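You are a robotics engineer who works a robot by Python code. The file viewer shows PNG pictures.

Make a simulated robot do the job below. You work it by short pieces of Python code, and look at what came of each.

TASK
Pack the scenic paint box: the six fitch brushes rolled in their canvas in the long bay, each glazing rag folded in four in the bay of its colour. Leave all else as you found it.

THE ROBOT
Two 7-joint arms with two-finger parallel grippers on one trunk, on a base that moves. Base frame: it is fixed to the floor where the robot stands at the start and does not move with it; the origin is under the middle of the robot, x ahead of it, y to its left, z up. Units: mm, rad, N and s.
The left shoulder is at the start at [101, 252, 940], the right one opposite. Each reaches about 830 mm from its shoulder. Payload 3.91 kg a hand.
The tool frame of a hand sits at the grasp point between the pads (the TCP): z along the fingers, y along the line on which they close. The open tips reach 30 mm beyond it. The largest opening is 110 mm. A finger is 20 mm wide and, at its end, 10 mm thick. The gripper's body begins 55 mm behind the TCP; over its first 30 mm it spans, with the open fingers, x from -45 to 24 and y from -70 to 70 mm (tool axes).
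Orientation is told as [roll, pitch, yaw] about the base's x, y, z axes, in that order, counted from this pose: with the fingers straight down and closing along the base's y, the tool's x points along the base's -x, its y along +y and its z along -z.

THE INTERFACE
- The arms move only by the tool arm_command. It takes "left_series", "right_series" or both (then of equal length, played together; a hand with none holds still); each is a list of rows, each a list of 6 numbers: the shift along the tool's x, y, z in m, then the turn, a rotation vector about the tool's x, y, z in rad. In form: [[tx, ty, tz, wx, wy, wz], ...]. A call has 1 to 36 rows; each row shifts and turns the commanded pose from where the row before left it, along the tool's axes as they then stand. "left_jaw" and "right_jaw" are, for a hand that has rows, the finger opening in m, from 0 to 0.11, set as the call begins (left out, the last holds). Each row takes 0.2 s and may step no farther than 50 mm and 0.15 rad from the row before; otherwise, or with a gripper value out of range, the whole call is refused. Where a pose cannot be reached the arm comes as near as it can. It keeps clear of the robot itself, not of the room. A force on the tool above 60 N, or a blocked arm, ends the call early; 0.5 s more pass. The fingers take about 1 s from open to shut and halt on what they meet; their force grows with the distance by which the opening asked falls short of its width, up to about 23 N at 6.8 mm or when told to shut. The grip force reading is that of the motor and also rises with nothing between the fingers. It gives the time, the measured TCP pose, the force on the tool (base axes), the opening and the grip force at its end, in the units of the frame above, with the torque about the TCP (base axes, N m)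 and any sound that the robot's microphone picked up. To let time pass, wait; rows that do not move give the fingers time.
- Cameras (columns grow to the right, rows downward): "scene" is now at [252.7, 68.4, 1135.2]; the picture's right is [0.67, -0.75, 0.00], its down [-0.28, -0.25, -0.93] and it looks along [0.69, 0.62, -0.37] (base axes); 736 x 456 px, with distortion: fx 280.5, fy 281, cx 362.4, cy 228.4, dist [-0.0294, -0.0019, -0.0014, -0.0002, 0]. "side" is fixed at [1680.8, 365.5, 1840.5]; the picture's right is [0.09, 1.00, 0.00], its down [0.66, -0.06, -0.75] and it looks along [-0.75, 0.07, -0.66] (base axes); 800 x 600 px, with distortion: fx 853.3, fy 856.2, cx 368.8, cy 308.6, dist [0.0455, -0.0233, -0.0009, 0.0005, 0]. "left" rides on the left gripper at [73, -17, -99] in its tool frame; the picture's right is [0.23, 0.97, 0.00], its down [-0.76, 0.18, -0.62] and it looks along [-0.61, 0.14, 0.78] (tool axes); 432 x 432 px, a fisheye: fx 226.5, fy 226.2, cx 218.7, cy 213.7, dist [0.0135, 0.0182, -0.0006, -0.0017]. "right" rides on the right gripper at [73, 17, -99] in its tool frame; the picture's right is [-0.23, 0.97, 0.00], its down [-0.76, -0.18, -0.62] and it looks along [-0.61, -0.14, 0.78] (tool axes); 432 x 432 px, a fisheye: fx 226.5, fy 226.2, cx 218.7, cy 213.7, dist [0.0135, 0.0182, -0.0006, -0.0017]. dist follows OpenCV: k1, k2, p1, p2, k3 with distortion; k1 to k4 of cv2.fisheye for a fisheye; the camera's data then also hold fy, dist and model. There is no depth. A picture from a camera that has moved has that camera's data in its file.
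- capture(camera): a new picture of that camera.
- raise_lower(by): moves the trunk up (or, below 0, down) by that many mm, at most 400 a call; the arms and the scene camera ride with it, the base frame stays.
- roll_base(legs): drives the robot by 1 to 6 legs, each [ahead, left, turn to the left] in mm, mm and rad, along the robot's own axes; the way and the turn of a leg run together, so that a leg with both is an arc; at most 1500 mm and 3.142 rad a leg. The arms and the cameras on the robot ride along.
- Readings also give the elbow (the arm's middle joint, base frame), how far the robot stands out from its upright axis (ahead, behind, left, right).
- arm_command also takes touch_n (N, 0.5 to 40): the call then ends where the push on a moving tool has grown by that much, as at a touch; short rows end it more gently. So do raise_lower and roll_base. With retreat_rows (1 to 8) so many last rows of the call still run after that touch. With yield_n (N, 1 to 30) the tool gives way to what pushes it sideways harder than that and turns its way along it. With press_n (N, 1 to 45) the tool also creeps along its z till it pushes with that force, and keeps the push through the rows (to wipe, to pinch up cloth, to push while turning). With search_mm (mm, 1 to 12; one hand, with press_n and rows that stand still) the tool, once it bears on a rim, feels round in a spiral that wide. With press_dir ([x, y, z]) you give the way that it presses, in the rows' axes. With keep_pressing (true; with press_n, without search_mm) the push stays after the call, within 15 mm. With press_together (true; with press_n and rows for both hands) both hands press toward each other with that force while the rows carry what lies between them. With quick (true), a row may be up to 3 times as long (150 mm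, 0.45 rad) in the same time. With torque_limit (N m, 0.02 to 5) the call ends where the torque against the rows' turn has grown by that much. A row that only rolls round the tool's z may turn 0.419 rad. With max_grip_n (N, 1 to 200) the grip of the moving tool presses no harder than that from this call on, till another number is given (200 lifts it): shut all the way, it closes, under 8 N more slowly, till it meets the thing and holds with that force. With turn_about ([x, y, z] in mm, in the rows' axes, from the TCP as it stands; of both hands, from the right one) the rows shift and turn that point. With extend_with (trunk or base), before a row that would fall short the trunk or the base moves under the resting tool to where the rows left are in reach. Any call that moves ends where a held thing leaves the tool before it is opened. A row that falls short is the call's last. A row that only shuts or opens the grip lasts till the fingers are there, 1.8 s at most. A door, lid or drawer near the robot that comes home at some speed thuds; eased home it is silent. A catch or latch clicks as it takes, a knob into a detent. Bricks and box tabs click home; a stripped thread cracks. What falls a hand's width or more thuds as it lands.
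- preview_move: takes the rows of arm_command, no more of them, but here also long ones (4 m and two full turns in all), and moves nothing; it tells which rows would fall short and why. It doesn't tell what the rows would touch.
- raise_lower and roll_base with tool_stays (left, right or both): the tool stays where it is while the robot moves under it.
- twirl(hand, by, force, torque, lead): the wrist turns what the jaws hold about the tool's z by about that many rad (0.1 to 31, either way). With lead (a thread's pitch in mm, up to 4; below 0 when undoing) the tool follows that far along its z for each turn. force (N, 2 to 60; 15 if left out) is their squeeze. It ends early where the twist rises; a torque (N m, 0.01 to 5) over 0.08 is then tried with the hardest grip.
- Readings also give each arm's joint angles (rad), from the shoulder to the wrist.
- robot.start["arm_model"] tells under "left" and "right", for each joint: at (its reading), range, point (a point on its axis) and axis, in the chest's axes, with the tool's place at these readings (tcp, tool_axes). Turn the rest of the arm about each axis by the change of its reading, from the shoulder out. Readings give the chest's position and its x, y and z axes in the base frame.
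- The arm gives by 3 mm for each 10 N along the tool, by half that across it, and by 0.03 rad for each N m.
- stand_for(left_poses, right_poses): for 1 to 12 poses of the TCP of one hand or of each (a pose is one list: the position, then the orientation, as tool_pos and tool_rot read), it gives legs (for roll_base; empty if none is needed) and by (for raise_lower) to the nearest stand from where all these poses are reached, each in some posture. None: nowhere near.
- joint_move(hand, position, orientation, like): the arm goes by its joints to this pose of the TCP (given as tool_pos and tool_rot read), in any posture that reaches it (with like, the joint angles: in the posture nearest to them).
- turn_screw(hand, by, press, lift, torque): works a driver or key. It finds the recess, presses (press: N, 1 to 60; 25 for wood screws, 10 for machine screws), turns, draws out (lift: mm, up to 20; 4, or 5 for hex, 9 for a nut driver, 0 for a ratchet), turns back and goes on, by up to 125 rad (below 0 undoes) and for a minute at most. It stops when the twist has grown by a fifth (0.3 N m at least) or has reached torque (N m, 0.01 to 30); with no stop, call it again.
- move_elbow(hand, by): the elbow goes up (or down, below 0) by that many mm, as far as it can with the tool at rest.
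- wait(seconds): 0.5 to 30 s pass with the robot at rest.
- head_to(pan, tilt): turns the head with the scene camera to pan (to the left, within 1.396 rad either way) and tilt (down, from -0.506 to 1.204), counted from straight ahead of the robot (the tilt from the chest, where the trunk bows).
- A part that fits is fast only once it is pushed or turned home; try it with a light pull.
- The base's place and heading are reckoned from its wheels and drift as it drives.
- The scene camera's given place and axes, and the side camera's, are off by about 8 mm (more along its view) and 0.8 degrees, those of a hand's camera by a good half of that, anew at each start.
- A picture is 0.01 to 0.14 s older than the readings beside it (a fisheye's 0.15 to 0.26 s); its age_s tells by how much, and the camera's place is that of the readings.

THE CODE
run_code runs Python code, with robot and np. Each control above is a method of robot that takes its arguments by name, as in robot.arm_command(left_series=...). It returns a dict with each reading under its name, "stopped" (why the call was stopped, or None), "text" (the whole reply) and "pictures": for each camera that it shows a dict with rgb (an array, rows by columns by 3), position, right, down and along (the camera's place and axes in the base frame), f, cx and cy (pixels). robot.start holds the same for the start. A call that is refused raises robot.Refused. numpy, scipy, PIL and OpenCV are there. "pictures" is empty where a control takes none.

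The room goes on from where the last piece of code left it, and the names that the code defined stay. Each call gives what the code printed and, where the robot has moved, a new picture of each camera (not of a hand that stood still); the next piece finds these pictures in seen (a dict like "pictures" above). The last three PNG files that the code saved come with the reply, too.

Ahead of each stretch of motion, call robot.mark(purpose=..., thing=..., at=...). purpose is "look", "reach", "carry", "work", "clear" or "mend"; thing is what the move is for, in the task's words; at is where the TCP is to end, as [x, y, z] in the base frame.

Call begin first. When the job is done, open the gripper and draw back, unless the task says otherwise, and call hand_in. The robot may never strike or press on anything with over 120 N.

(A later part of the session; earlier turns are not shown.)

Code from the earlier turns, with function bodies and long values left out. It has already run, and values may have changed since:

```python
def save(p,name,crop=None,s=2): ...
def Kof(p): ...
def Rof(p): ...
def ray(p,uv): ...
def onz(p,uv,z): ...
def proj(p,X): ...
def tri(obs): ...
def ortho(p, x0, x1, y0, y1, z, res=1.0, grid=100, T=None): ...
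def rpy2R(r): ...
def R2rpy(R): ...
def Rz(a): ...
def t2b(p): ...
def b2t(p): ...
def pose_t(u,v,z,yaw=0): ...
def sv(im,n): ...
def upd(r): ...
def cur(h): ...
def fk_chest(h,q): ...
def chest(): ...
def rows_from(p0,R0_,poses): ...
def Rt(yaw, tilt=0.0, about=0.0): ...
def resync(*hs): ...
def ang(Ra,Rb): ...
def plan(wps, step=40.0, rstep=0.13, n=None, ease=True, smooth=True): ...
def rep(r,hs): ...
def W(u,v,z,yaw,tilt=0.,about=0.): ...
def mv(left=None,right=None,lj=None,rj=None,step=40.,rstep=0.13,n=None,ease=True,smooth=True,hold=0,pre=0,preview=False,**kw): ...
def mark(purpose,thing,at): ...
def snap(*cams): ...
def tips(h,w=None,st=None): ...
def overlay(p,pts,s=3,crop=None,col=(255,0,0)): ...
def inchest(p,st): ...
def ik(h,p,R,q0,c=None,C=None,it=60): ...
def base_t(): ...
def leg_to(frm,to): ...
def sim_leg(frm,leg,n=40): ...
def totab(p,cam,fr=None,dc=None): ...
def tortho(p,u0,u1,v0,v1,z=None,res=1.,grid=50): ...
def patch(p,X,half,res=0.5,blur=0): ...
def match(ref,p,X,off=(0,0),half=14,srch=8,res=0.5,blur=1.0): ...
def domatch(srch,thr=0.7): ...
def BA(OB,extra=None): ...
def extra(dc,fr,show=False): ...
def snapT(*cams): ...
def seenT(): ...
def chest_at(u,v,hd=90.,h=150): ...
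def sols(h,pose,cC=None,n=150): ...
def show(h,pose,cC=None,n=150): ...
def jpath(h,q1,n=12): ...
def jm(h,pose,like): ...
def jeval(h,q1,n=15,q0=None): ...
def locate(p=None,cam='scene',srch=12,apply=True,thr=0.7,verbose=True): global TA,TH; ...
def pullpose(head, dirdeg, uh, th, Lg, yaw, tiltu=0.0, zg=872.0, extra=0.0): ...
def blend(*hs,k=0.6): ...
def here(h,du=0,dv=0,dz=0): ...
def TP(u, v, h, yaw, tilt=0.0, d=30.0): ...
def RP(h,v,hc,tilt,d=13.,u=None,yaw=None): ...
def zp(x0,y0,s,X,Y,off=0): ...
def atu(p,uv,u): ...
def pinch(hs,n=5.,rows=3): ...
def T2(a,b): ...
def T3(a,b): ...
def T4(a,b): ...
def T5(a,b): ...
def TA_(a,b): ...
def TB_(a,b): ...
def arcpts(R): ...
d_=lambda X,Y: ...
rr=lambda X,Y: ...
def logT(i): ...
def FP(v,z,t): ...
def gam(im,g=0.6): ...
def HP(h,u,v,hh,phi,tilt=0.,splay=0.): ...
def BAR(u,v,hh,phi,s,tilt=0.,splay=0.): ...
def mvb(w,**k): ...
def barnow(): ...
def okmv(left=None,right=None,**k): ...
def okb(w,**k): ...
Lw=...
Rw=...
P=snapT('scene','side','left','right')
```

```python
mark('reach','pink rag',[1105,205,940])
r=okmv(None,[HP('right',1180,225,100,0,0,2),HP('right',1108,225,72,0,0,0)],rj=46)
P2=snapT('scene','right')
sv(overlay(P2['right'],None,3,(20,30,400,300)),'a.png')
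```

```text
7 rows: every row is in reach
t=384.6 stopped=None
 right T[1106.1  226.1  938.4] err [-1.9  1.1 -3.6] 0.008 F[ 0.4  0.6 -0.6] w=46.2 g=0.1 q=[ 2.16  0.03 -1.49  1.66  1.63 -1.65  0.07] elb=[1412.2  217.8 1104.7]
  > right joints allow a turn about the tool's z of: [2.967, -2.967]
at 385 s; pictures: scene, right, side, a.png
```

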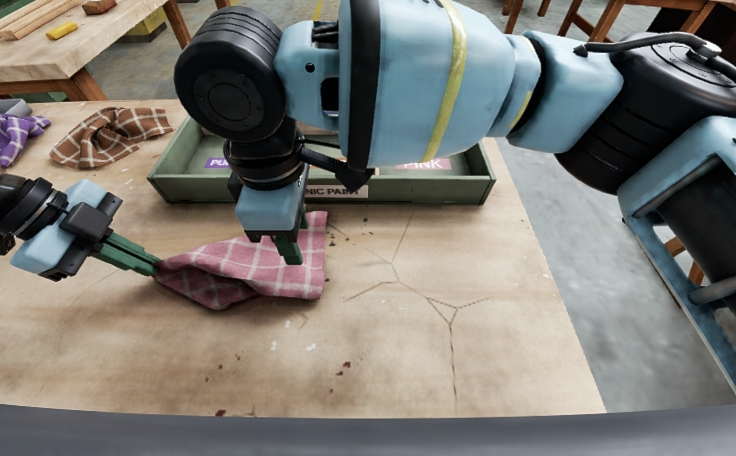

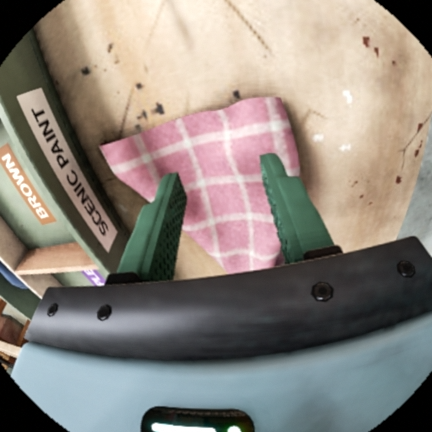

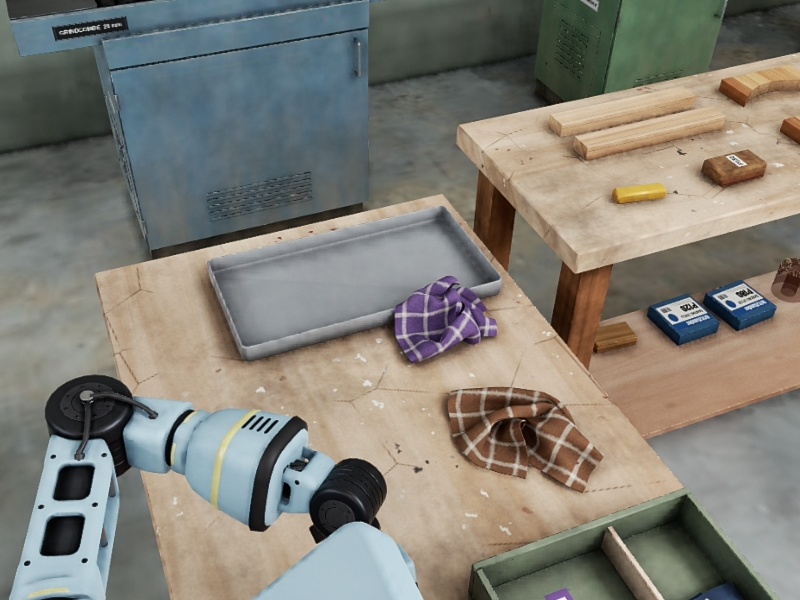

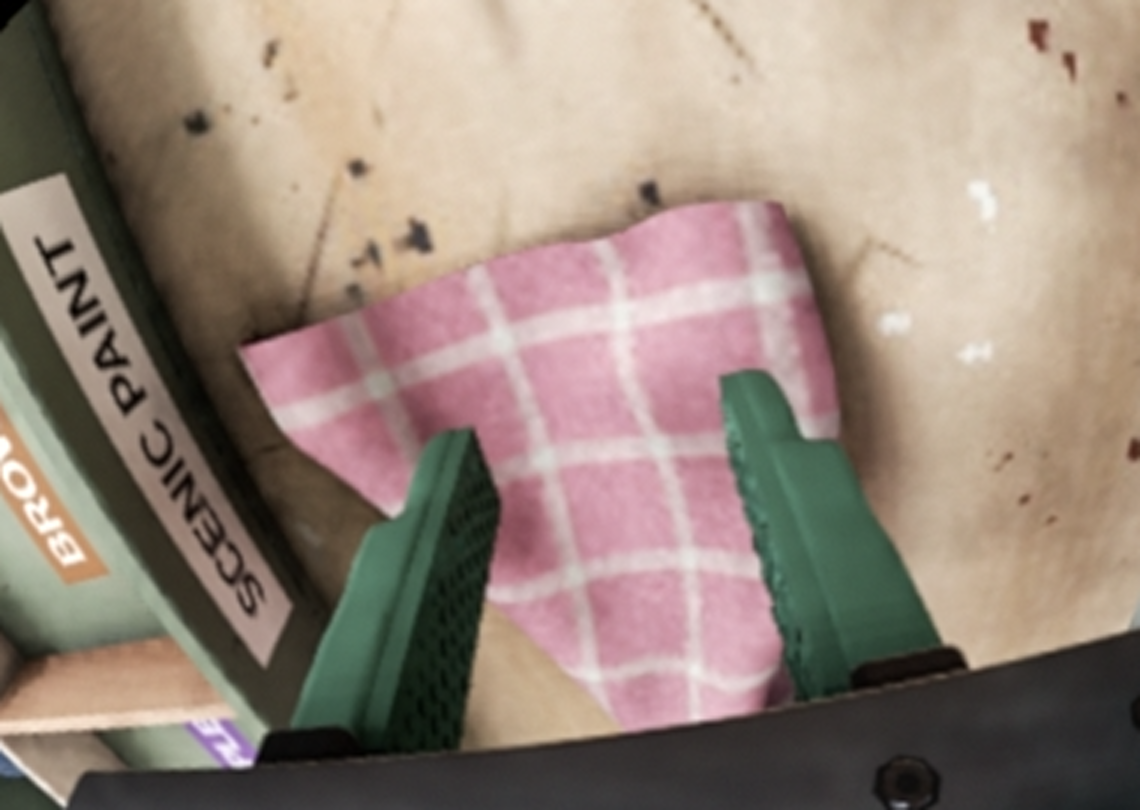

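```python
def TT(a,b): return tri([(P['scene'],zp(140,200,7,*a)),(P2['right'],zp(20,30,3,*b))])
for n,a,b in[('corner',(1315,80),(238,348)),('x+?',(1213,90),(280,418)),('293',(1200,205),(381,386)),('252',(1186,360),(503,338)),('222',(1183,475),(621,316)),('190',(1170,612),(767,288)),('e293',(1298,205),(348,317)),('e222',(1280,470),(603,240)),('c2 222',(990,465),(662,447)),('c2 252',(1013,358),(545,460)),('c3 222',(800,467),(689,562))]:
    print(n,TT(a,b))
```

```text
corner (array([1136.1,  318.8,  864.8]), [0.0, 0.0])
x+? (array([1111.2,  319.1,  860.5]), [0.1, 0.1])
293 (array([1111.9,  285.1,  860.8]), [0.1, 0.1])
252 (array([1110.9,  252. ,  846.6]), [0.5, 0.5])
222 (array([1114.7,  218. ,  857.2]), [0.8, 0.8])
190 (array([1118.5,  181.9,  868.3]), [0.4, 0.4])
e293 (array([1133.4,  287.2,  858.4]), [0.7, 0.7])
e222 (array([1135.6,  218.1,  859.1]), [0.5, 0.5])
c2 222 (array([1077.4,  214.8,  865.8]), [0.4, 0.4])
c2 252 (array([1072.6,  249.8,  851.1]), [0.1, 0.1])
c3 222 (array([1038.4,  213.1,  868.5]), [0.3, 0.3])
at 385 s; pictures: none, as the robot has not moved
```

```python
blend('right',k=0.8)
r=okmv(None,[HP('right',1106,218,40,2),HP('right',1105,217,5,2)],rj=44,step=14)
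mark('work','pink rag, first fold',[1105,217,872])
r=pinch(['right'],4)
P=snapT('scene','left','right')
sv(overlay(P['right'],None,3,(20,30,400,300)),'a.png')
```

```text
6 rows: every row is in reach
t=386.1 stopped=None
 right T[1105.7  216.9  875.8] err [ 0.7 -0.1  0.8] 0.005 F[ 0.8 -0.2  0.6] w=44.3 g=0.6 q=[ 2.05  0.03 -1.57  1.7   1.52 -1.58  0.08] elb=[1411.9  219.7 1069.4]
  > right joints allow a turn about the tool's z of: [2.967, -2.967]
t=386.9 stopped=None
 right T[1105.5  216.2  873.4] err [ 0.5 -0.8 -1.6] 0.006 F[-1.4 -0.3  2.6] w=44.3 g=0.0 q=[ 2.05  0.03 -1.58  1.7   1.51 -1.57  0.08] elb=[1410.8  216.6 1064.4]
  > right joints allow a turn about the tool's z of: [2.967, -2.967]
  resync right
t=388.5 stopped=None
 right T[1105.5  215.8  873.3] err [ 0.  -0.3 -0.1] 0.007 F[-0.3  0.7  3. ] w=13.0 g=21.6 q=[ 2.05  0.03 -1.57  1.7   1.51 -1.57  0.07] elb=[1414.5  220.4 1066.2]
  > right joints allow a turn about the tool's z of: [2.967, -2.967]
  resync right
at 389 s; pictures: scene, right, side, a.png
```

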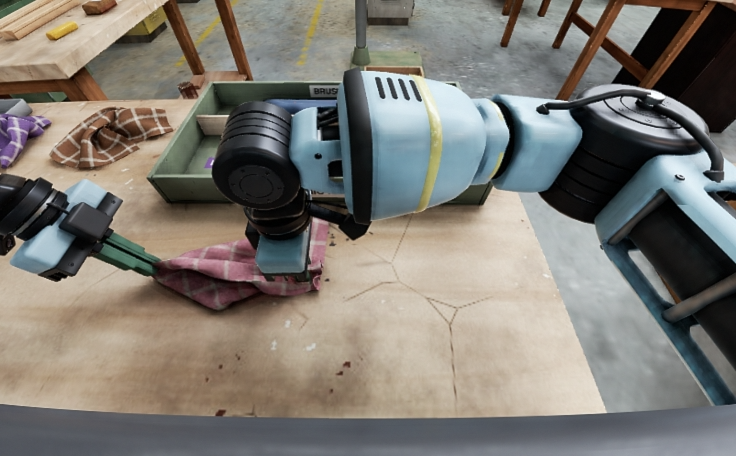

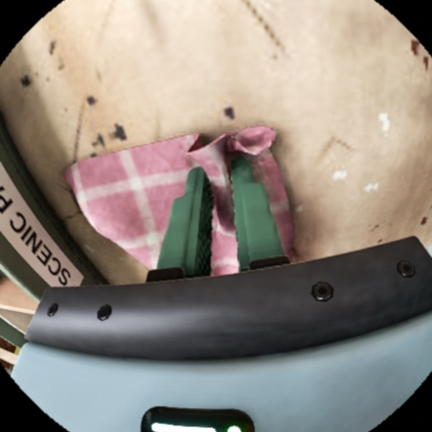

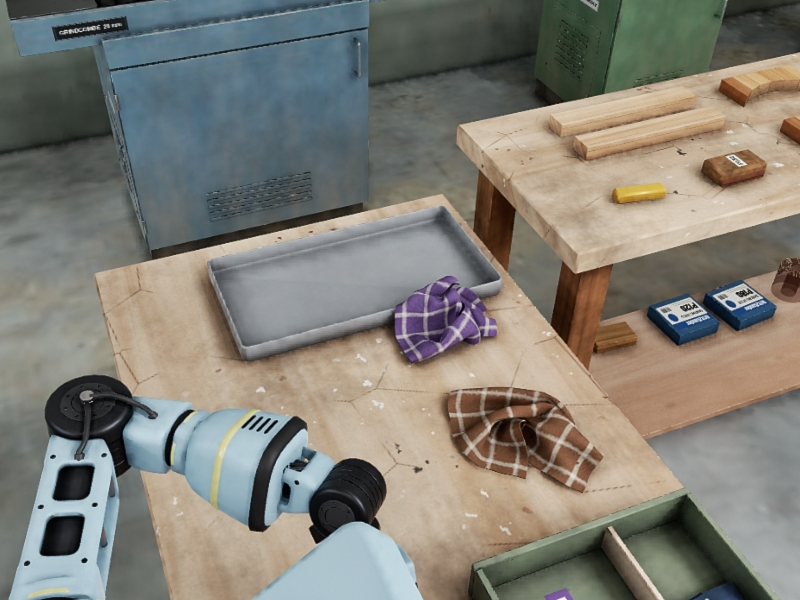

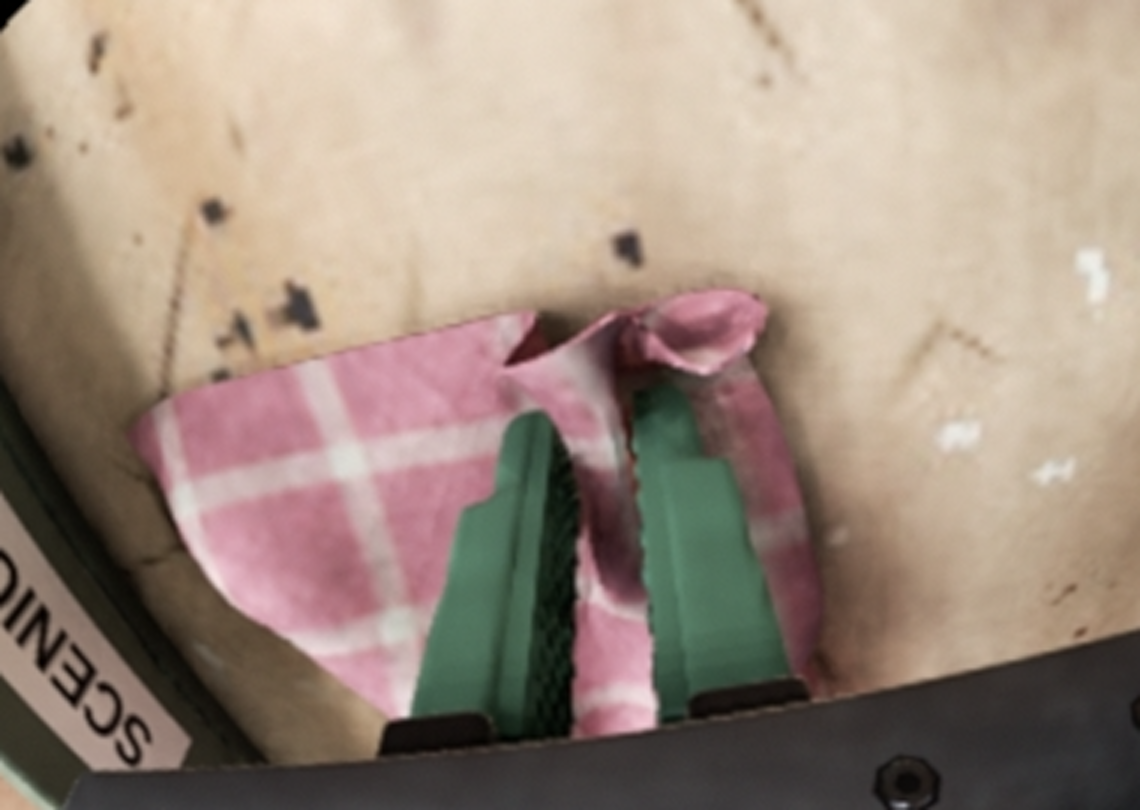

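```python
b=barnow();print(b)
Lw=[HP('left',893,207,50,2,0,20),HP('left',935,225,135,1,0,8),HP('left',1020,270,150,0,0,3)]
Rw=[HP('right',1107,216,40,2),HP('right',1153,229,135,1),HP('right',1240,270,150,0)]
mark('work','pink rag, first fold',[1240,270,1020])
r=okmv(Lw,Rw,step=28)
P=snapT('scene','side','left','right')
sv(overlay(P['scene'],None,3,(150,90,470,300)),'a.png')
sv(np.hstack([gam(overlay(P['left'],None,4,(140,60,290,250)),.8),gam(overlay(P['right'],None,4,(140,40,290,230)),.9)]),'b.png')
```

```text
(np.float64(998.1348273520089), np.float64(211.81512281516098), np.float64(14.359678875134819), np.float64(2.1831244657624955), np.float64(107.38471809364893))
10 rows: every row is in reach
t=391.1 stopped=None
 left T[1018.4  270.9 1020.6] err [-0.   0.9  0.6] 0.004 F[-0.3 -0.7 -0.5] w=2.7 g=8.3 q=[ 2.43  0.72 -1.58  1.93  1.89 -1.63 -0.35] elb=[ 732.3  140.7 1170.4]
 right T[1238.9  267.9 1017.5] err [-1.1 -2.1 -2.5] 0.006 F[-0.8 -0.3  0.6] w=10.8 g=22.8 q=[ 2.29  0.39 -1.41  1.78  1.78 -1.76 -0.13] elb=[1531.7  200.5 1144.3]
  > left joints allow a turn about the tool's z of: [2.618, -3.491]
  > right joints allow a turn about the tool's z of: [3.491, -2.793]
at 391 s; pictures: scene, right, left, side, a.png, b.png
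```

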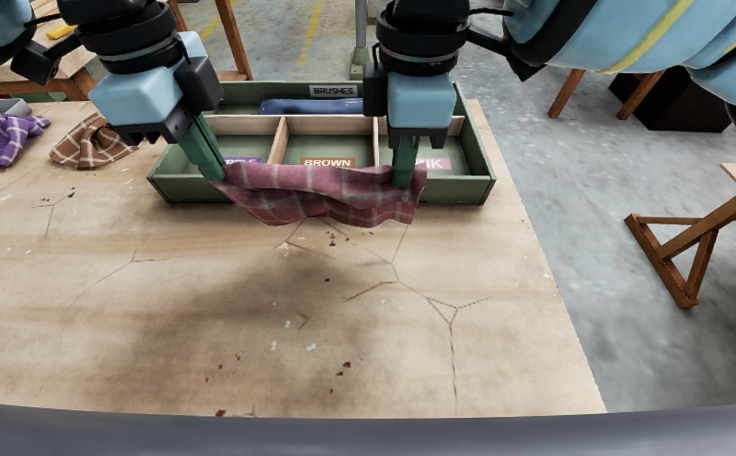

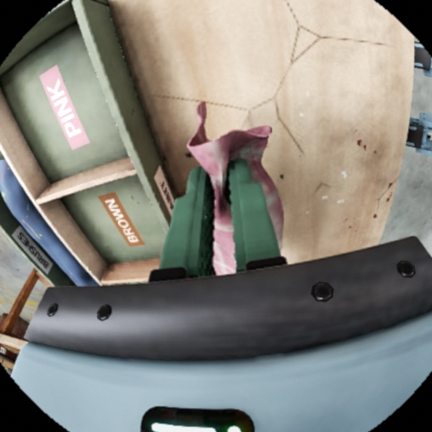

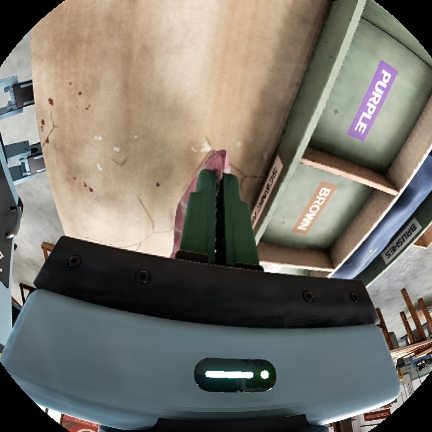

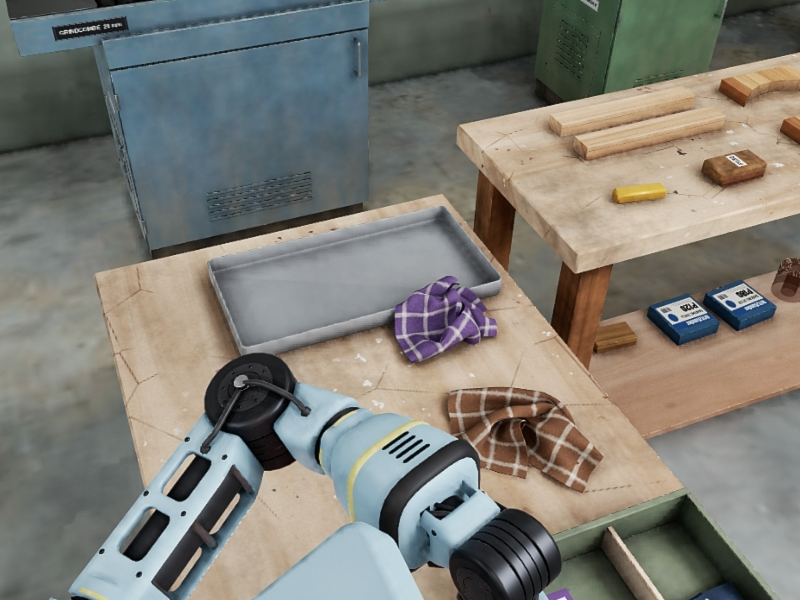

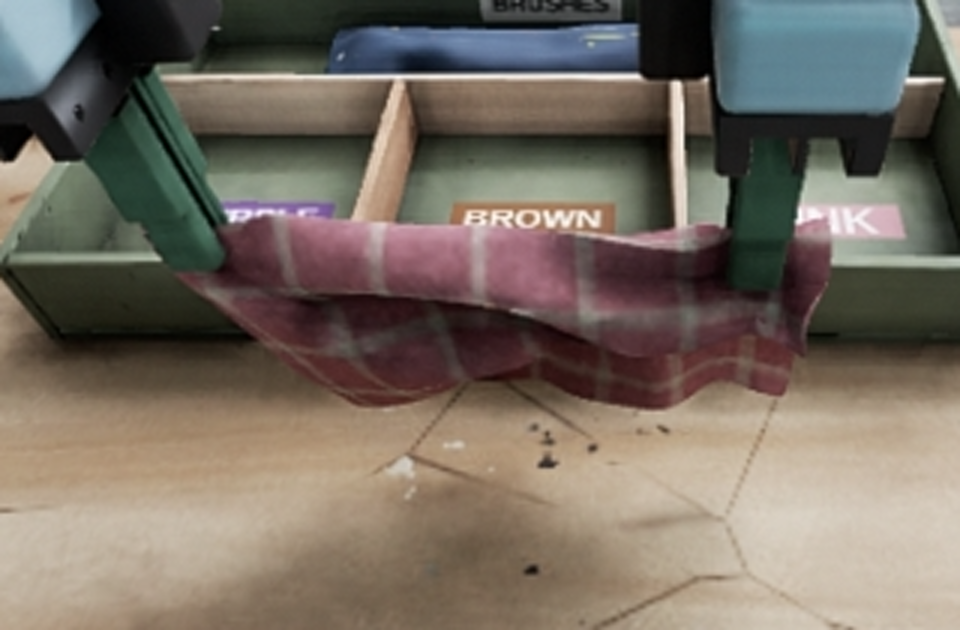

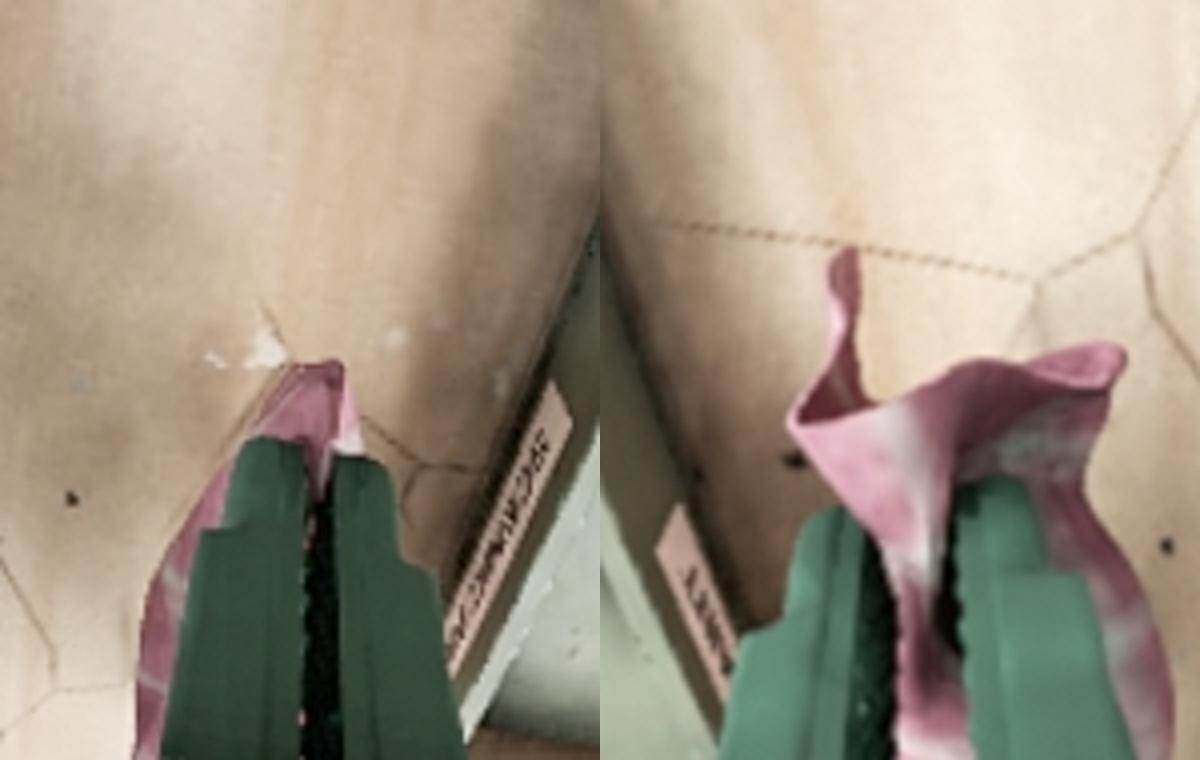

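```python
blend('left','right',k=0.7)
s=110
w=[BAR(1130,305,140,0,s,0,2),BAR(1130,300,116,0,s,2,2),BAR(1130,277,96,0,s,6,2),BAR(1130,240,64,0,s,12,2),BAR(1130,205,32,0,s,17,2),BAR(1130,182,10,0,s,20,2)]
mark('mend','pink rag, opened out again',[1240,172,878])
r=okb(w,step=20)
P=snapT('scene','left','right')
sv(np.hstack([tortho(P['left'],960,1140,130,350,845,0.35,20),tortho(P['right'],1130,1310,130,350,845,0.35,20)]),'a.png')
sv(overlay(P['scene'],None,4,(200,180,460,340)),'b.png')
```

```text
13 rows: left hand would fall short: row 12, 13 (row 12: joint 4 at its end (1 is at the shoulder); short by 10.0 mm and 0.017 rad; the last pose is in reach with the trunk moved by 50.0 mm; with extend_with the robot looks for a place from which the rows are in reach)
NOT RUN
at 392 s; pictures: scene, side, a.png, b.png
```

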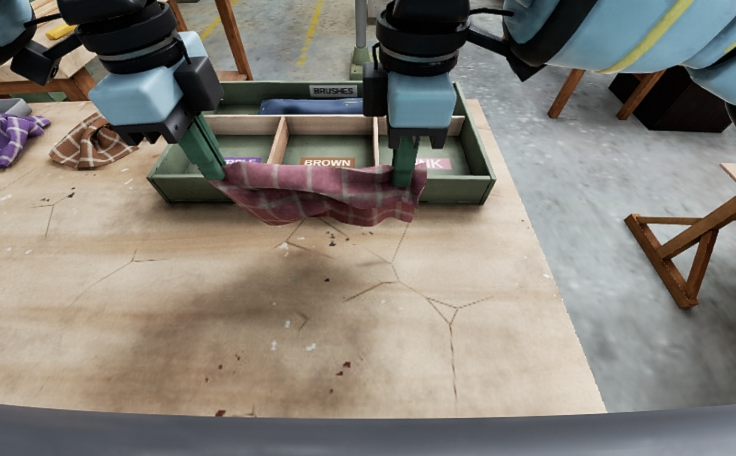

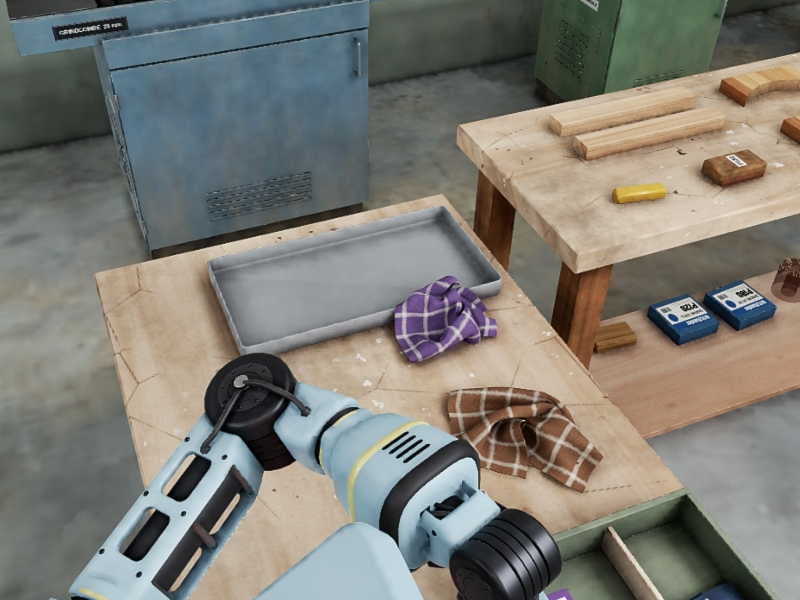

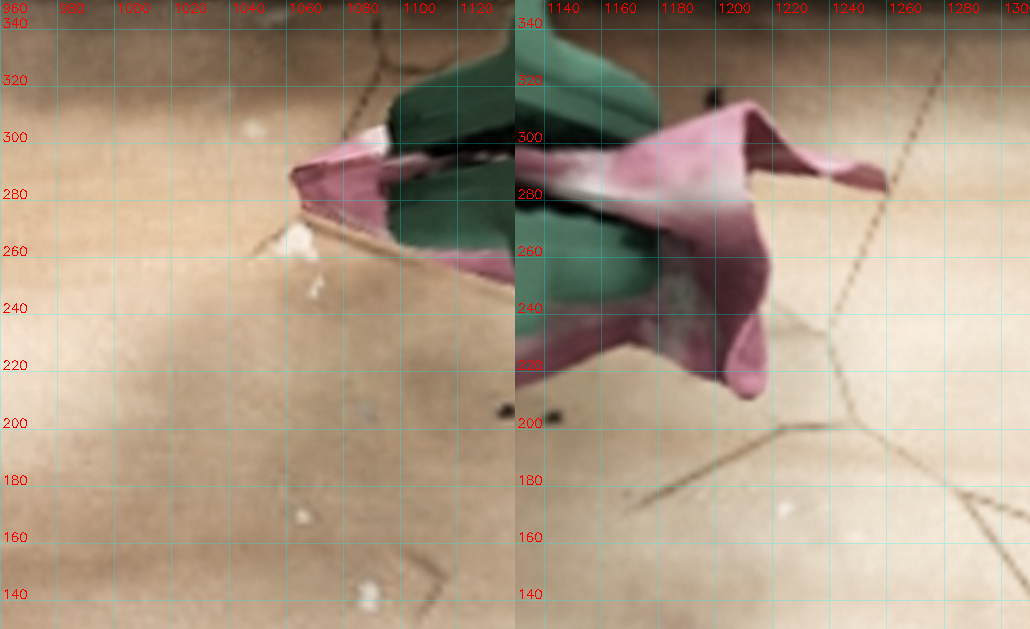

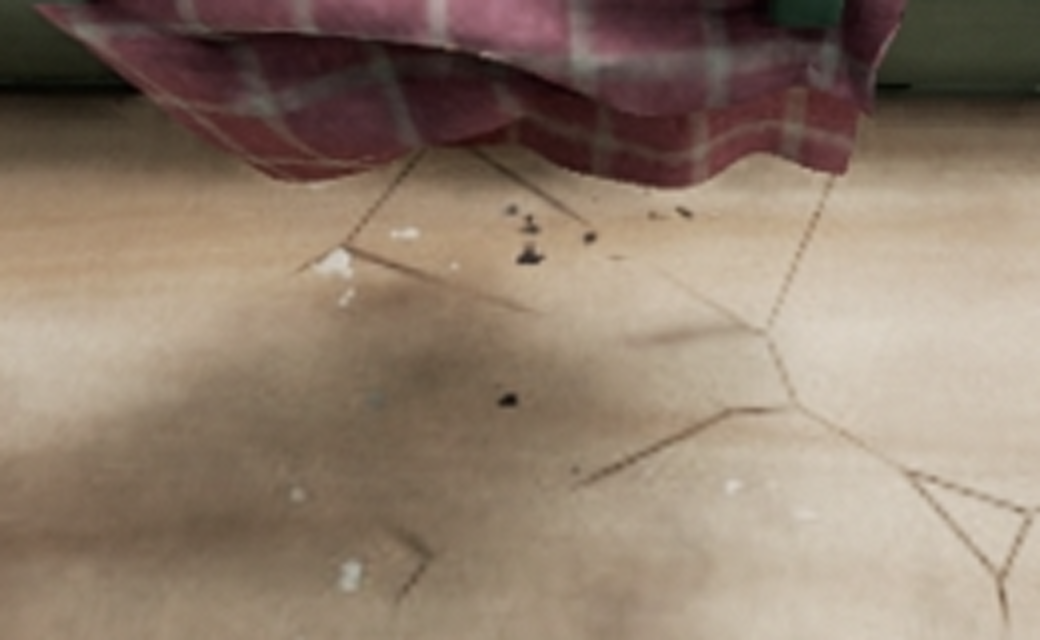

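```python
Lw=[HP('left',1000,265,175,0,0,5),HP('left',985,250,170,0,0,8),HP('left',985,235,150,0,0,12)]
Rw=[HP('right',1265,270,190,0,0,3),HP('right',1305,265,245,0,0,12),HP('right',1335,255,290,0,0,22)]
mark('mend','pink rag, opened out again',[1346,255,1158])
r=okmv(Lw,Rw,lj=40,step=25,pre=2)
P=snapT('scene','side','left','right')
sv(overlay(P['scene'],None,3,(360,40,680,340)),'a.png')
```

```text
9 rows: every row is in reach
t=394.9 stopped=None
 left T[ 977.5  236.  1019.6] err [-1.2  1.   0.3] 0.007 F[ 0.7 -0.5 -0.9] w=39.8 g=0.1 q=[ 2.38  0.97 -1.5   2.1   1.94 -1.55 -0.41] elb=[ 673.9   85.4 1145.2]
 right T[1345.7  256.2 1157.8] err [-0.6  1.2 -0. ] 0.002 F[ 0.5 -0.3  0.1] w=10.8 g=23.2 q=[ 2.4   0.78 -1.16  1.8   2.1  -1.74 -0.34] elb=[1649.4  130.7 1172.5]
  > left joints allow a turn about the tool's z of: [2.618, -3.491]
  > right joints allow a turn about the tool's z of: [3.491, -2.793]
at 395 s; pictures: scene, right, left, side, a.png
```

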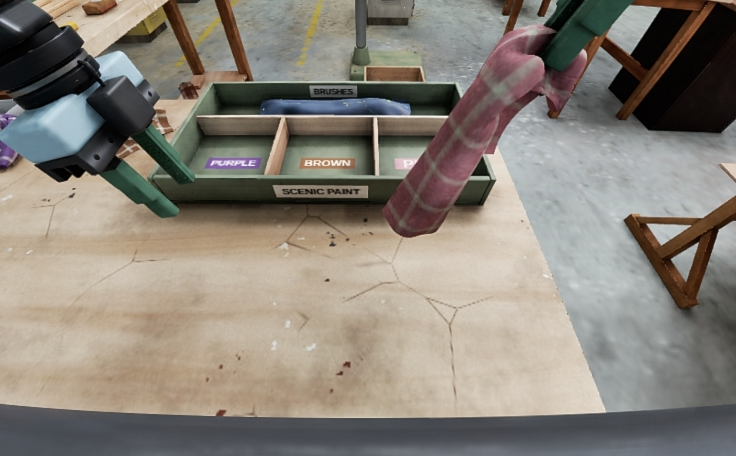

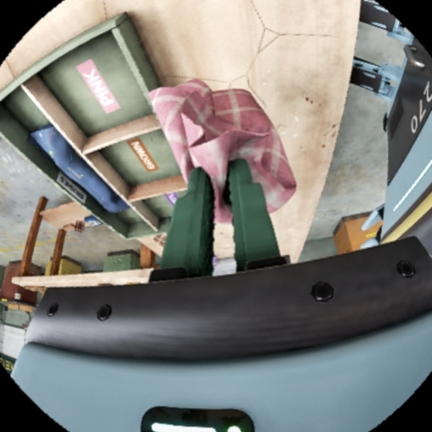

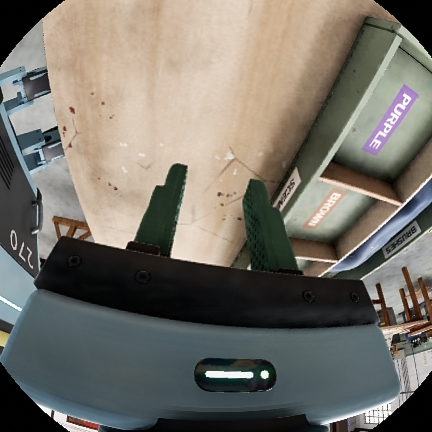

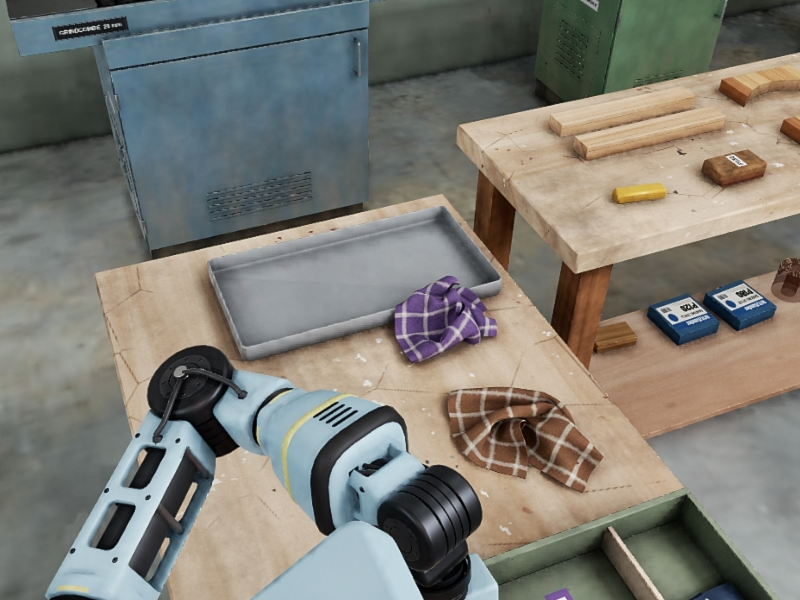

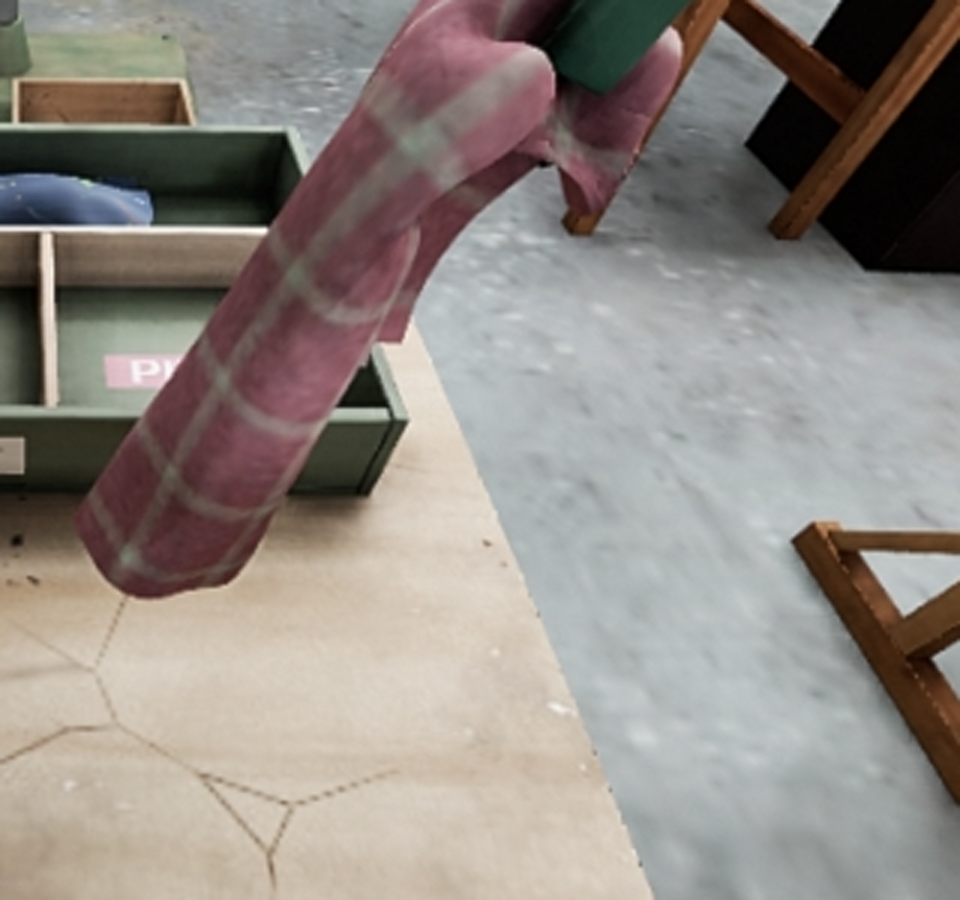

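```python
Rw=[HP('right',1315,245,255,0,0,15),HP('right',1270,235,218,0,0,8),HP('right',1170,222,125,0,0,0),HP('right',1090,212,45,0,0,-5),HP('right',1062,210,30,0,0,-5)]
Lw=[HP('left',970,235,150,0,0,12),HP('left',940,235,150,0,0,14),HP('left',905,235,150,0,0,18),HP('left',880,235,150,0,0,20),HP('left',875,235,150,0,0,20)]
mark('mend','pink rag, opened out again',[1060,210,900])
r=okmv(Lw,Rw,step=28)
P=snapT('scene','side','left','right')
sv(overlay(P['scene'],None,4,(230,160,520,360)),'a.png')
```

```text
15 rows: every row is in reach
t=398.7 stopped=None
 left T[ 864.8  236.4 1018.9] err [0.1 1.4 0.7] 0.005 F[0.3 0.7 0.5] w=39.8 g=0.0 q=[ 2.33  1.29 -1.47  2.01  2.02 -1.58 -0.8 ] elb=[ 618.9   -0.2 1114.2]
 right T[1058.2  212.7  901. ] err [-1.2  2.7  1.1] 0.004 F[0.2 0.2 0.4] w=10.8 g=22.8 q=[ 2.21 -0.17 -1.66  1.49  1.68 -1.56  0.09] elb=[1351.2  209.9 1113.2]
  > left joints allow a turn about the tool's z of: [2.269, -3.84]
  > right joints allow a turn about the tool's z of: [2.793, -2.967]
at 399 s; pictures: scene, right, left, side, a.png
```

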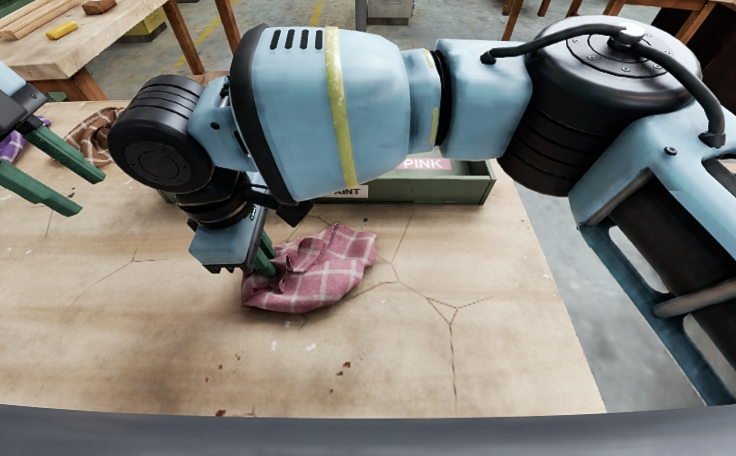

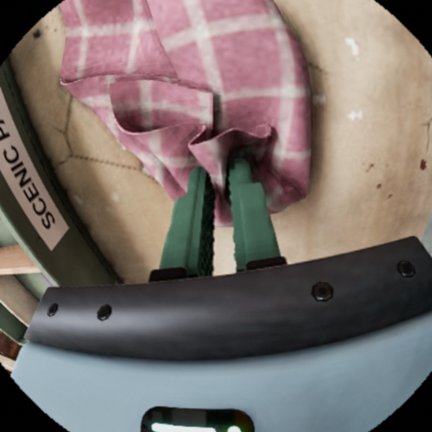

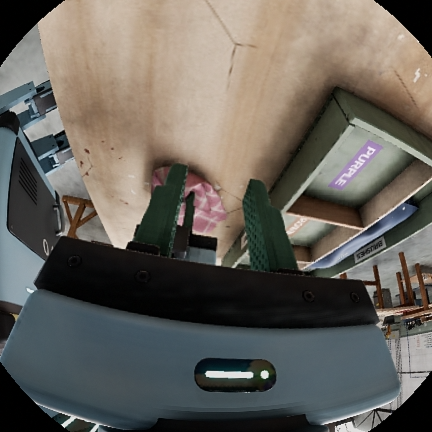

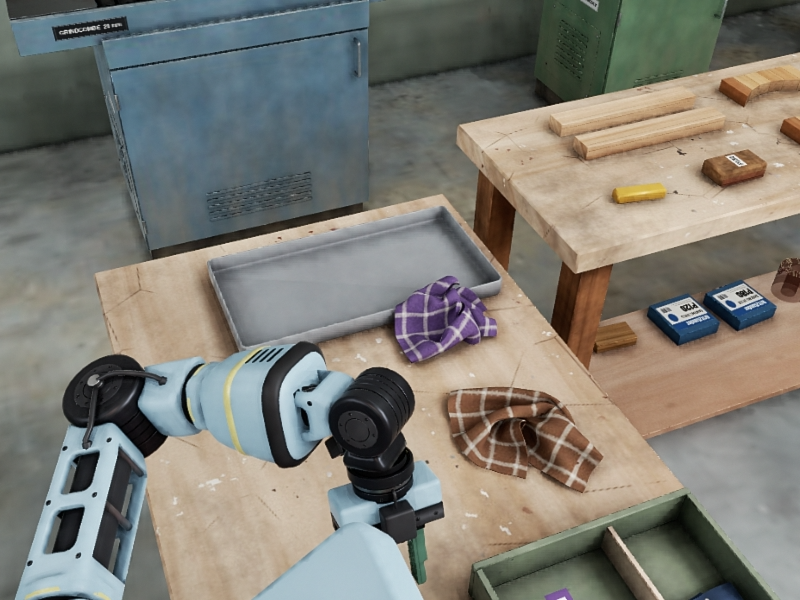

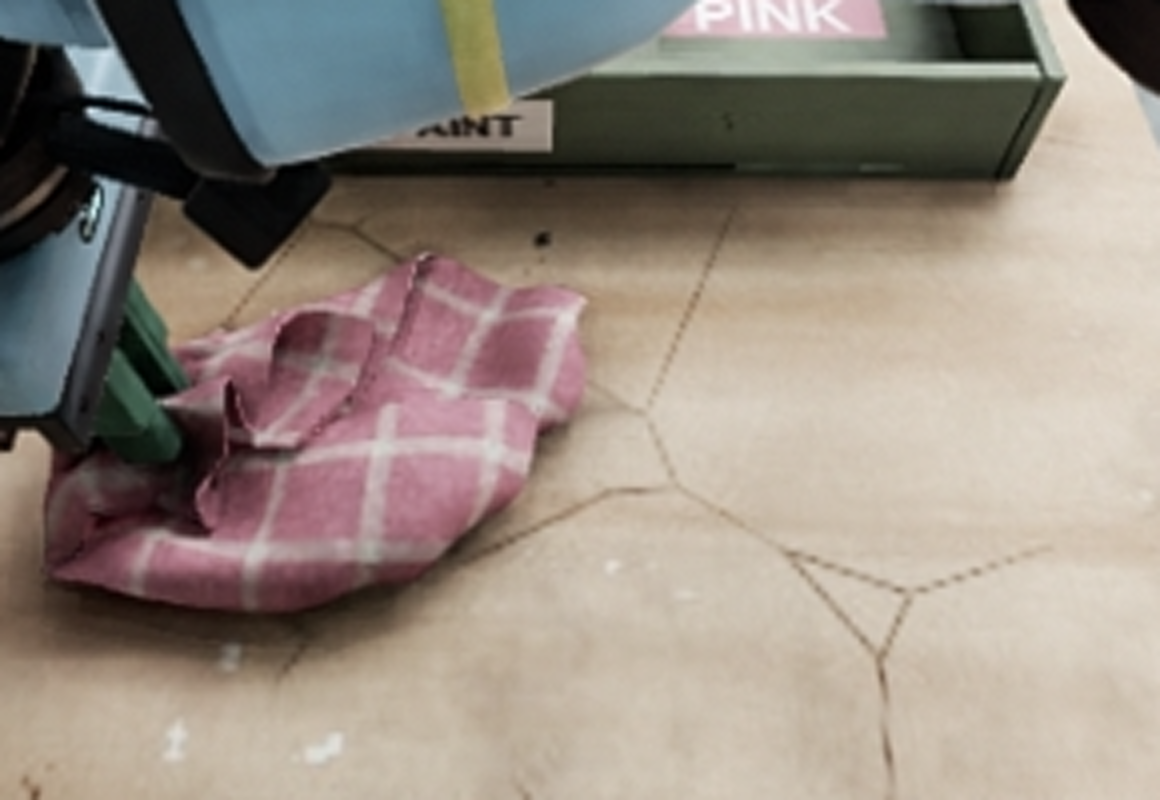

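```python
sv(overlay(P['right'],None,4,(40,0,340,240)),'a.png')
sv(gam(overlay(P['scene'],None,8,(235,210,390,325)),.8),'b.png')
sv(gam(overlay(P['left'],None,8,(140,155,260,255)),.9),'c.png')
```

```text
at 399 s; pictures: a.png, b.png, c.png
```

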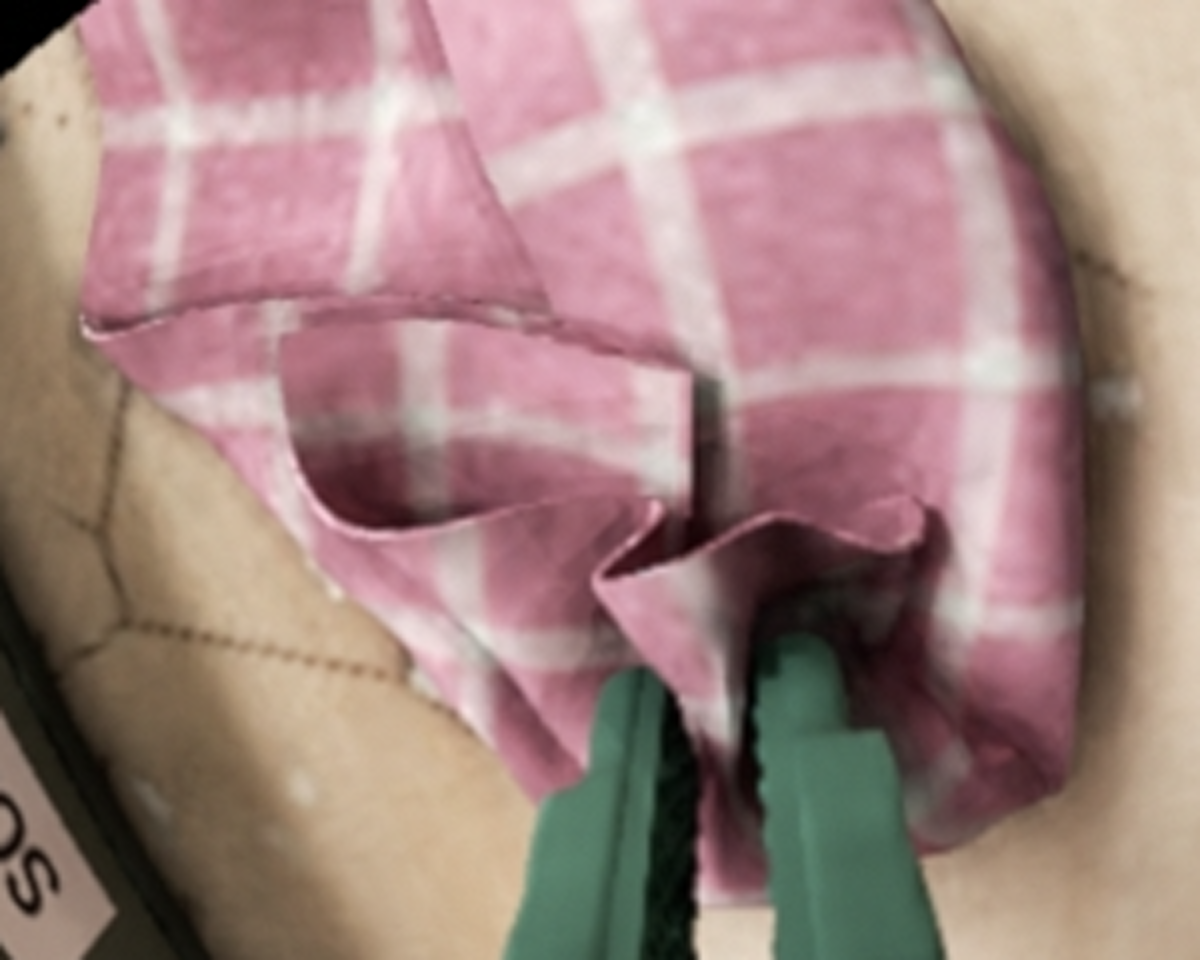

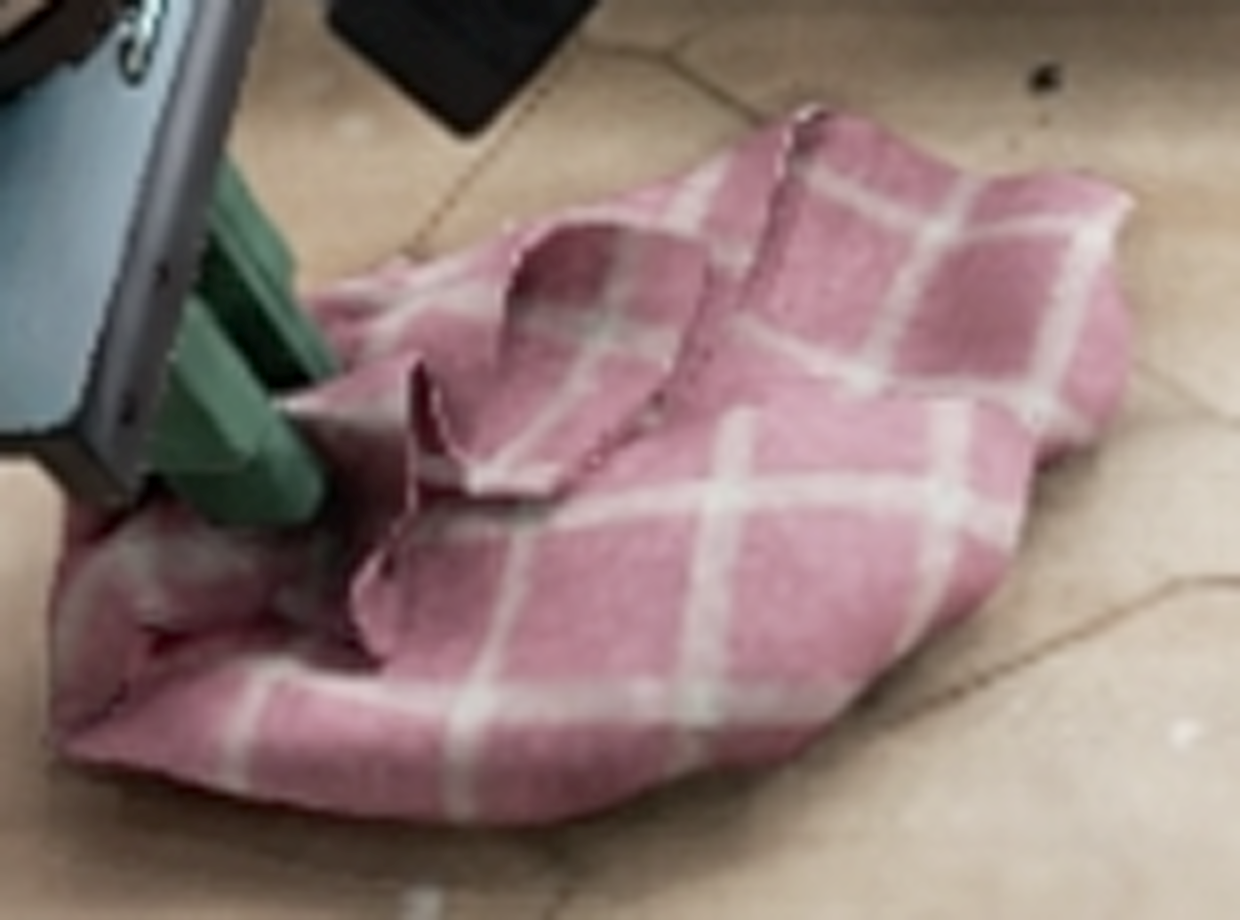

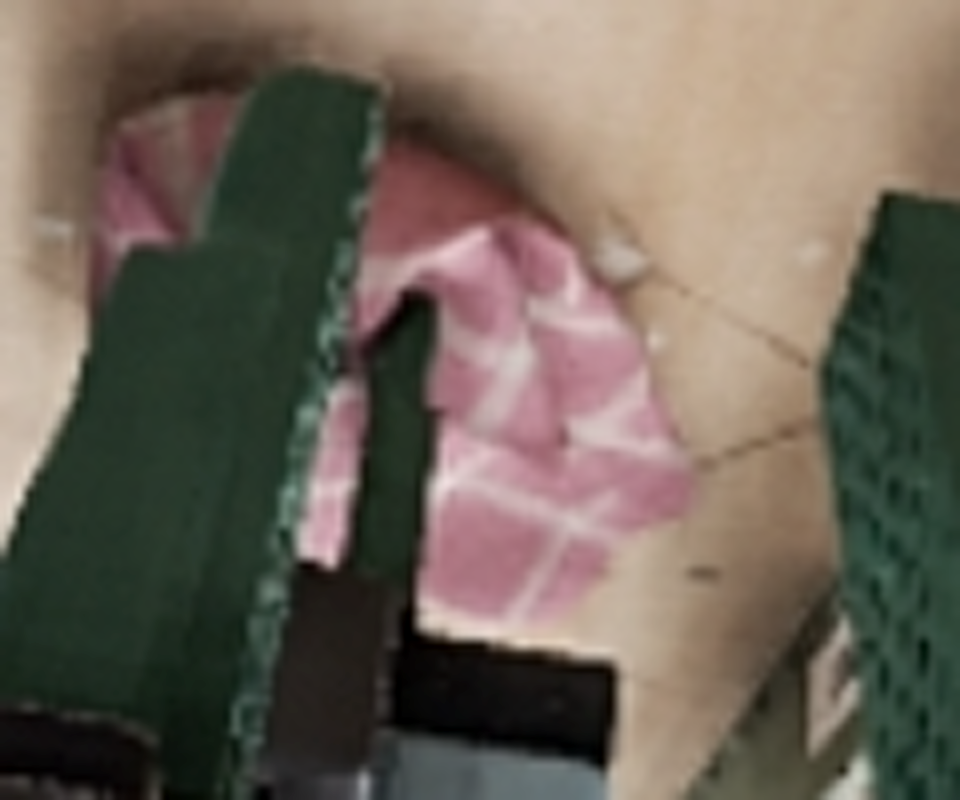

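```python
mark('mend','pink rag, opened out again',[1085,235,975])
r=okmv([HP('left',930,240,140,0,0,12),HP('left',960,245,135,0,0,12)],[HP('right',1050,212,70,0,0,-3),HP('right',1110,235,112,0,0,4)],rj=40,step=25,pre=2)
P=snapT('scene','side','left','right')
sv(overlay(P['right'],None,4,(60,40,380,300)),'a.png')
sv(gam(overlay(P['scene'],None,7,(220,200,400,330)),.8),'b.png')
```

```text
7 rows: every row is in reach
t=401.4 stopped=None
 left T[ 953.6  246.2 1004.4] err [-0.2  1.2  0.1] 0.010 F[-0.9 -0.3  0. ] w=39.8 g=0.0 q=[ 2.38  1.02 -1.54  2.07  1.92 -1.54 -0.51] elb=[ 660.9   76.2 1133.9]
 right T[1113.7  234.8  981.7] err [ 1.6 -0.2 -0.2] 0.007 F[-0.1 -0.5 -0.1] w=39.9 g=0.1 q=[ 2.29  0.09 -1.5   1.67  1.75 -1.57  0.04] elb=[1435.2  214.1 1144.6]
  > left joints allow a turn about the tool's z of: [2.443, -3.491]
  > right joints allow a turn about the tool's z of: [3.142, -2.967]
at 401 s; pictures: scene, right, left, side, a.png, b.png
```

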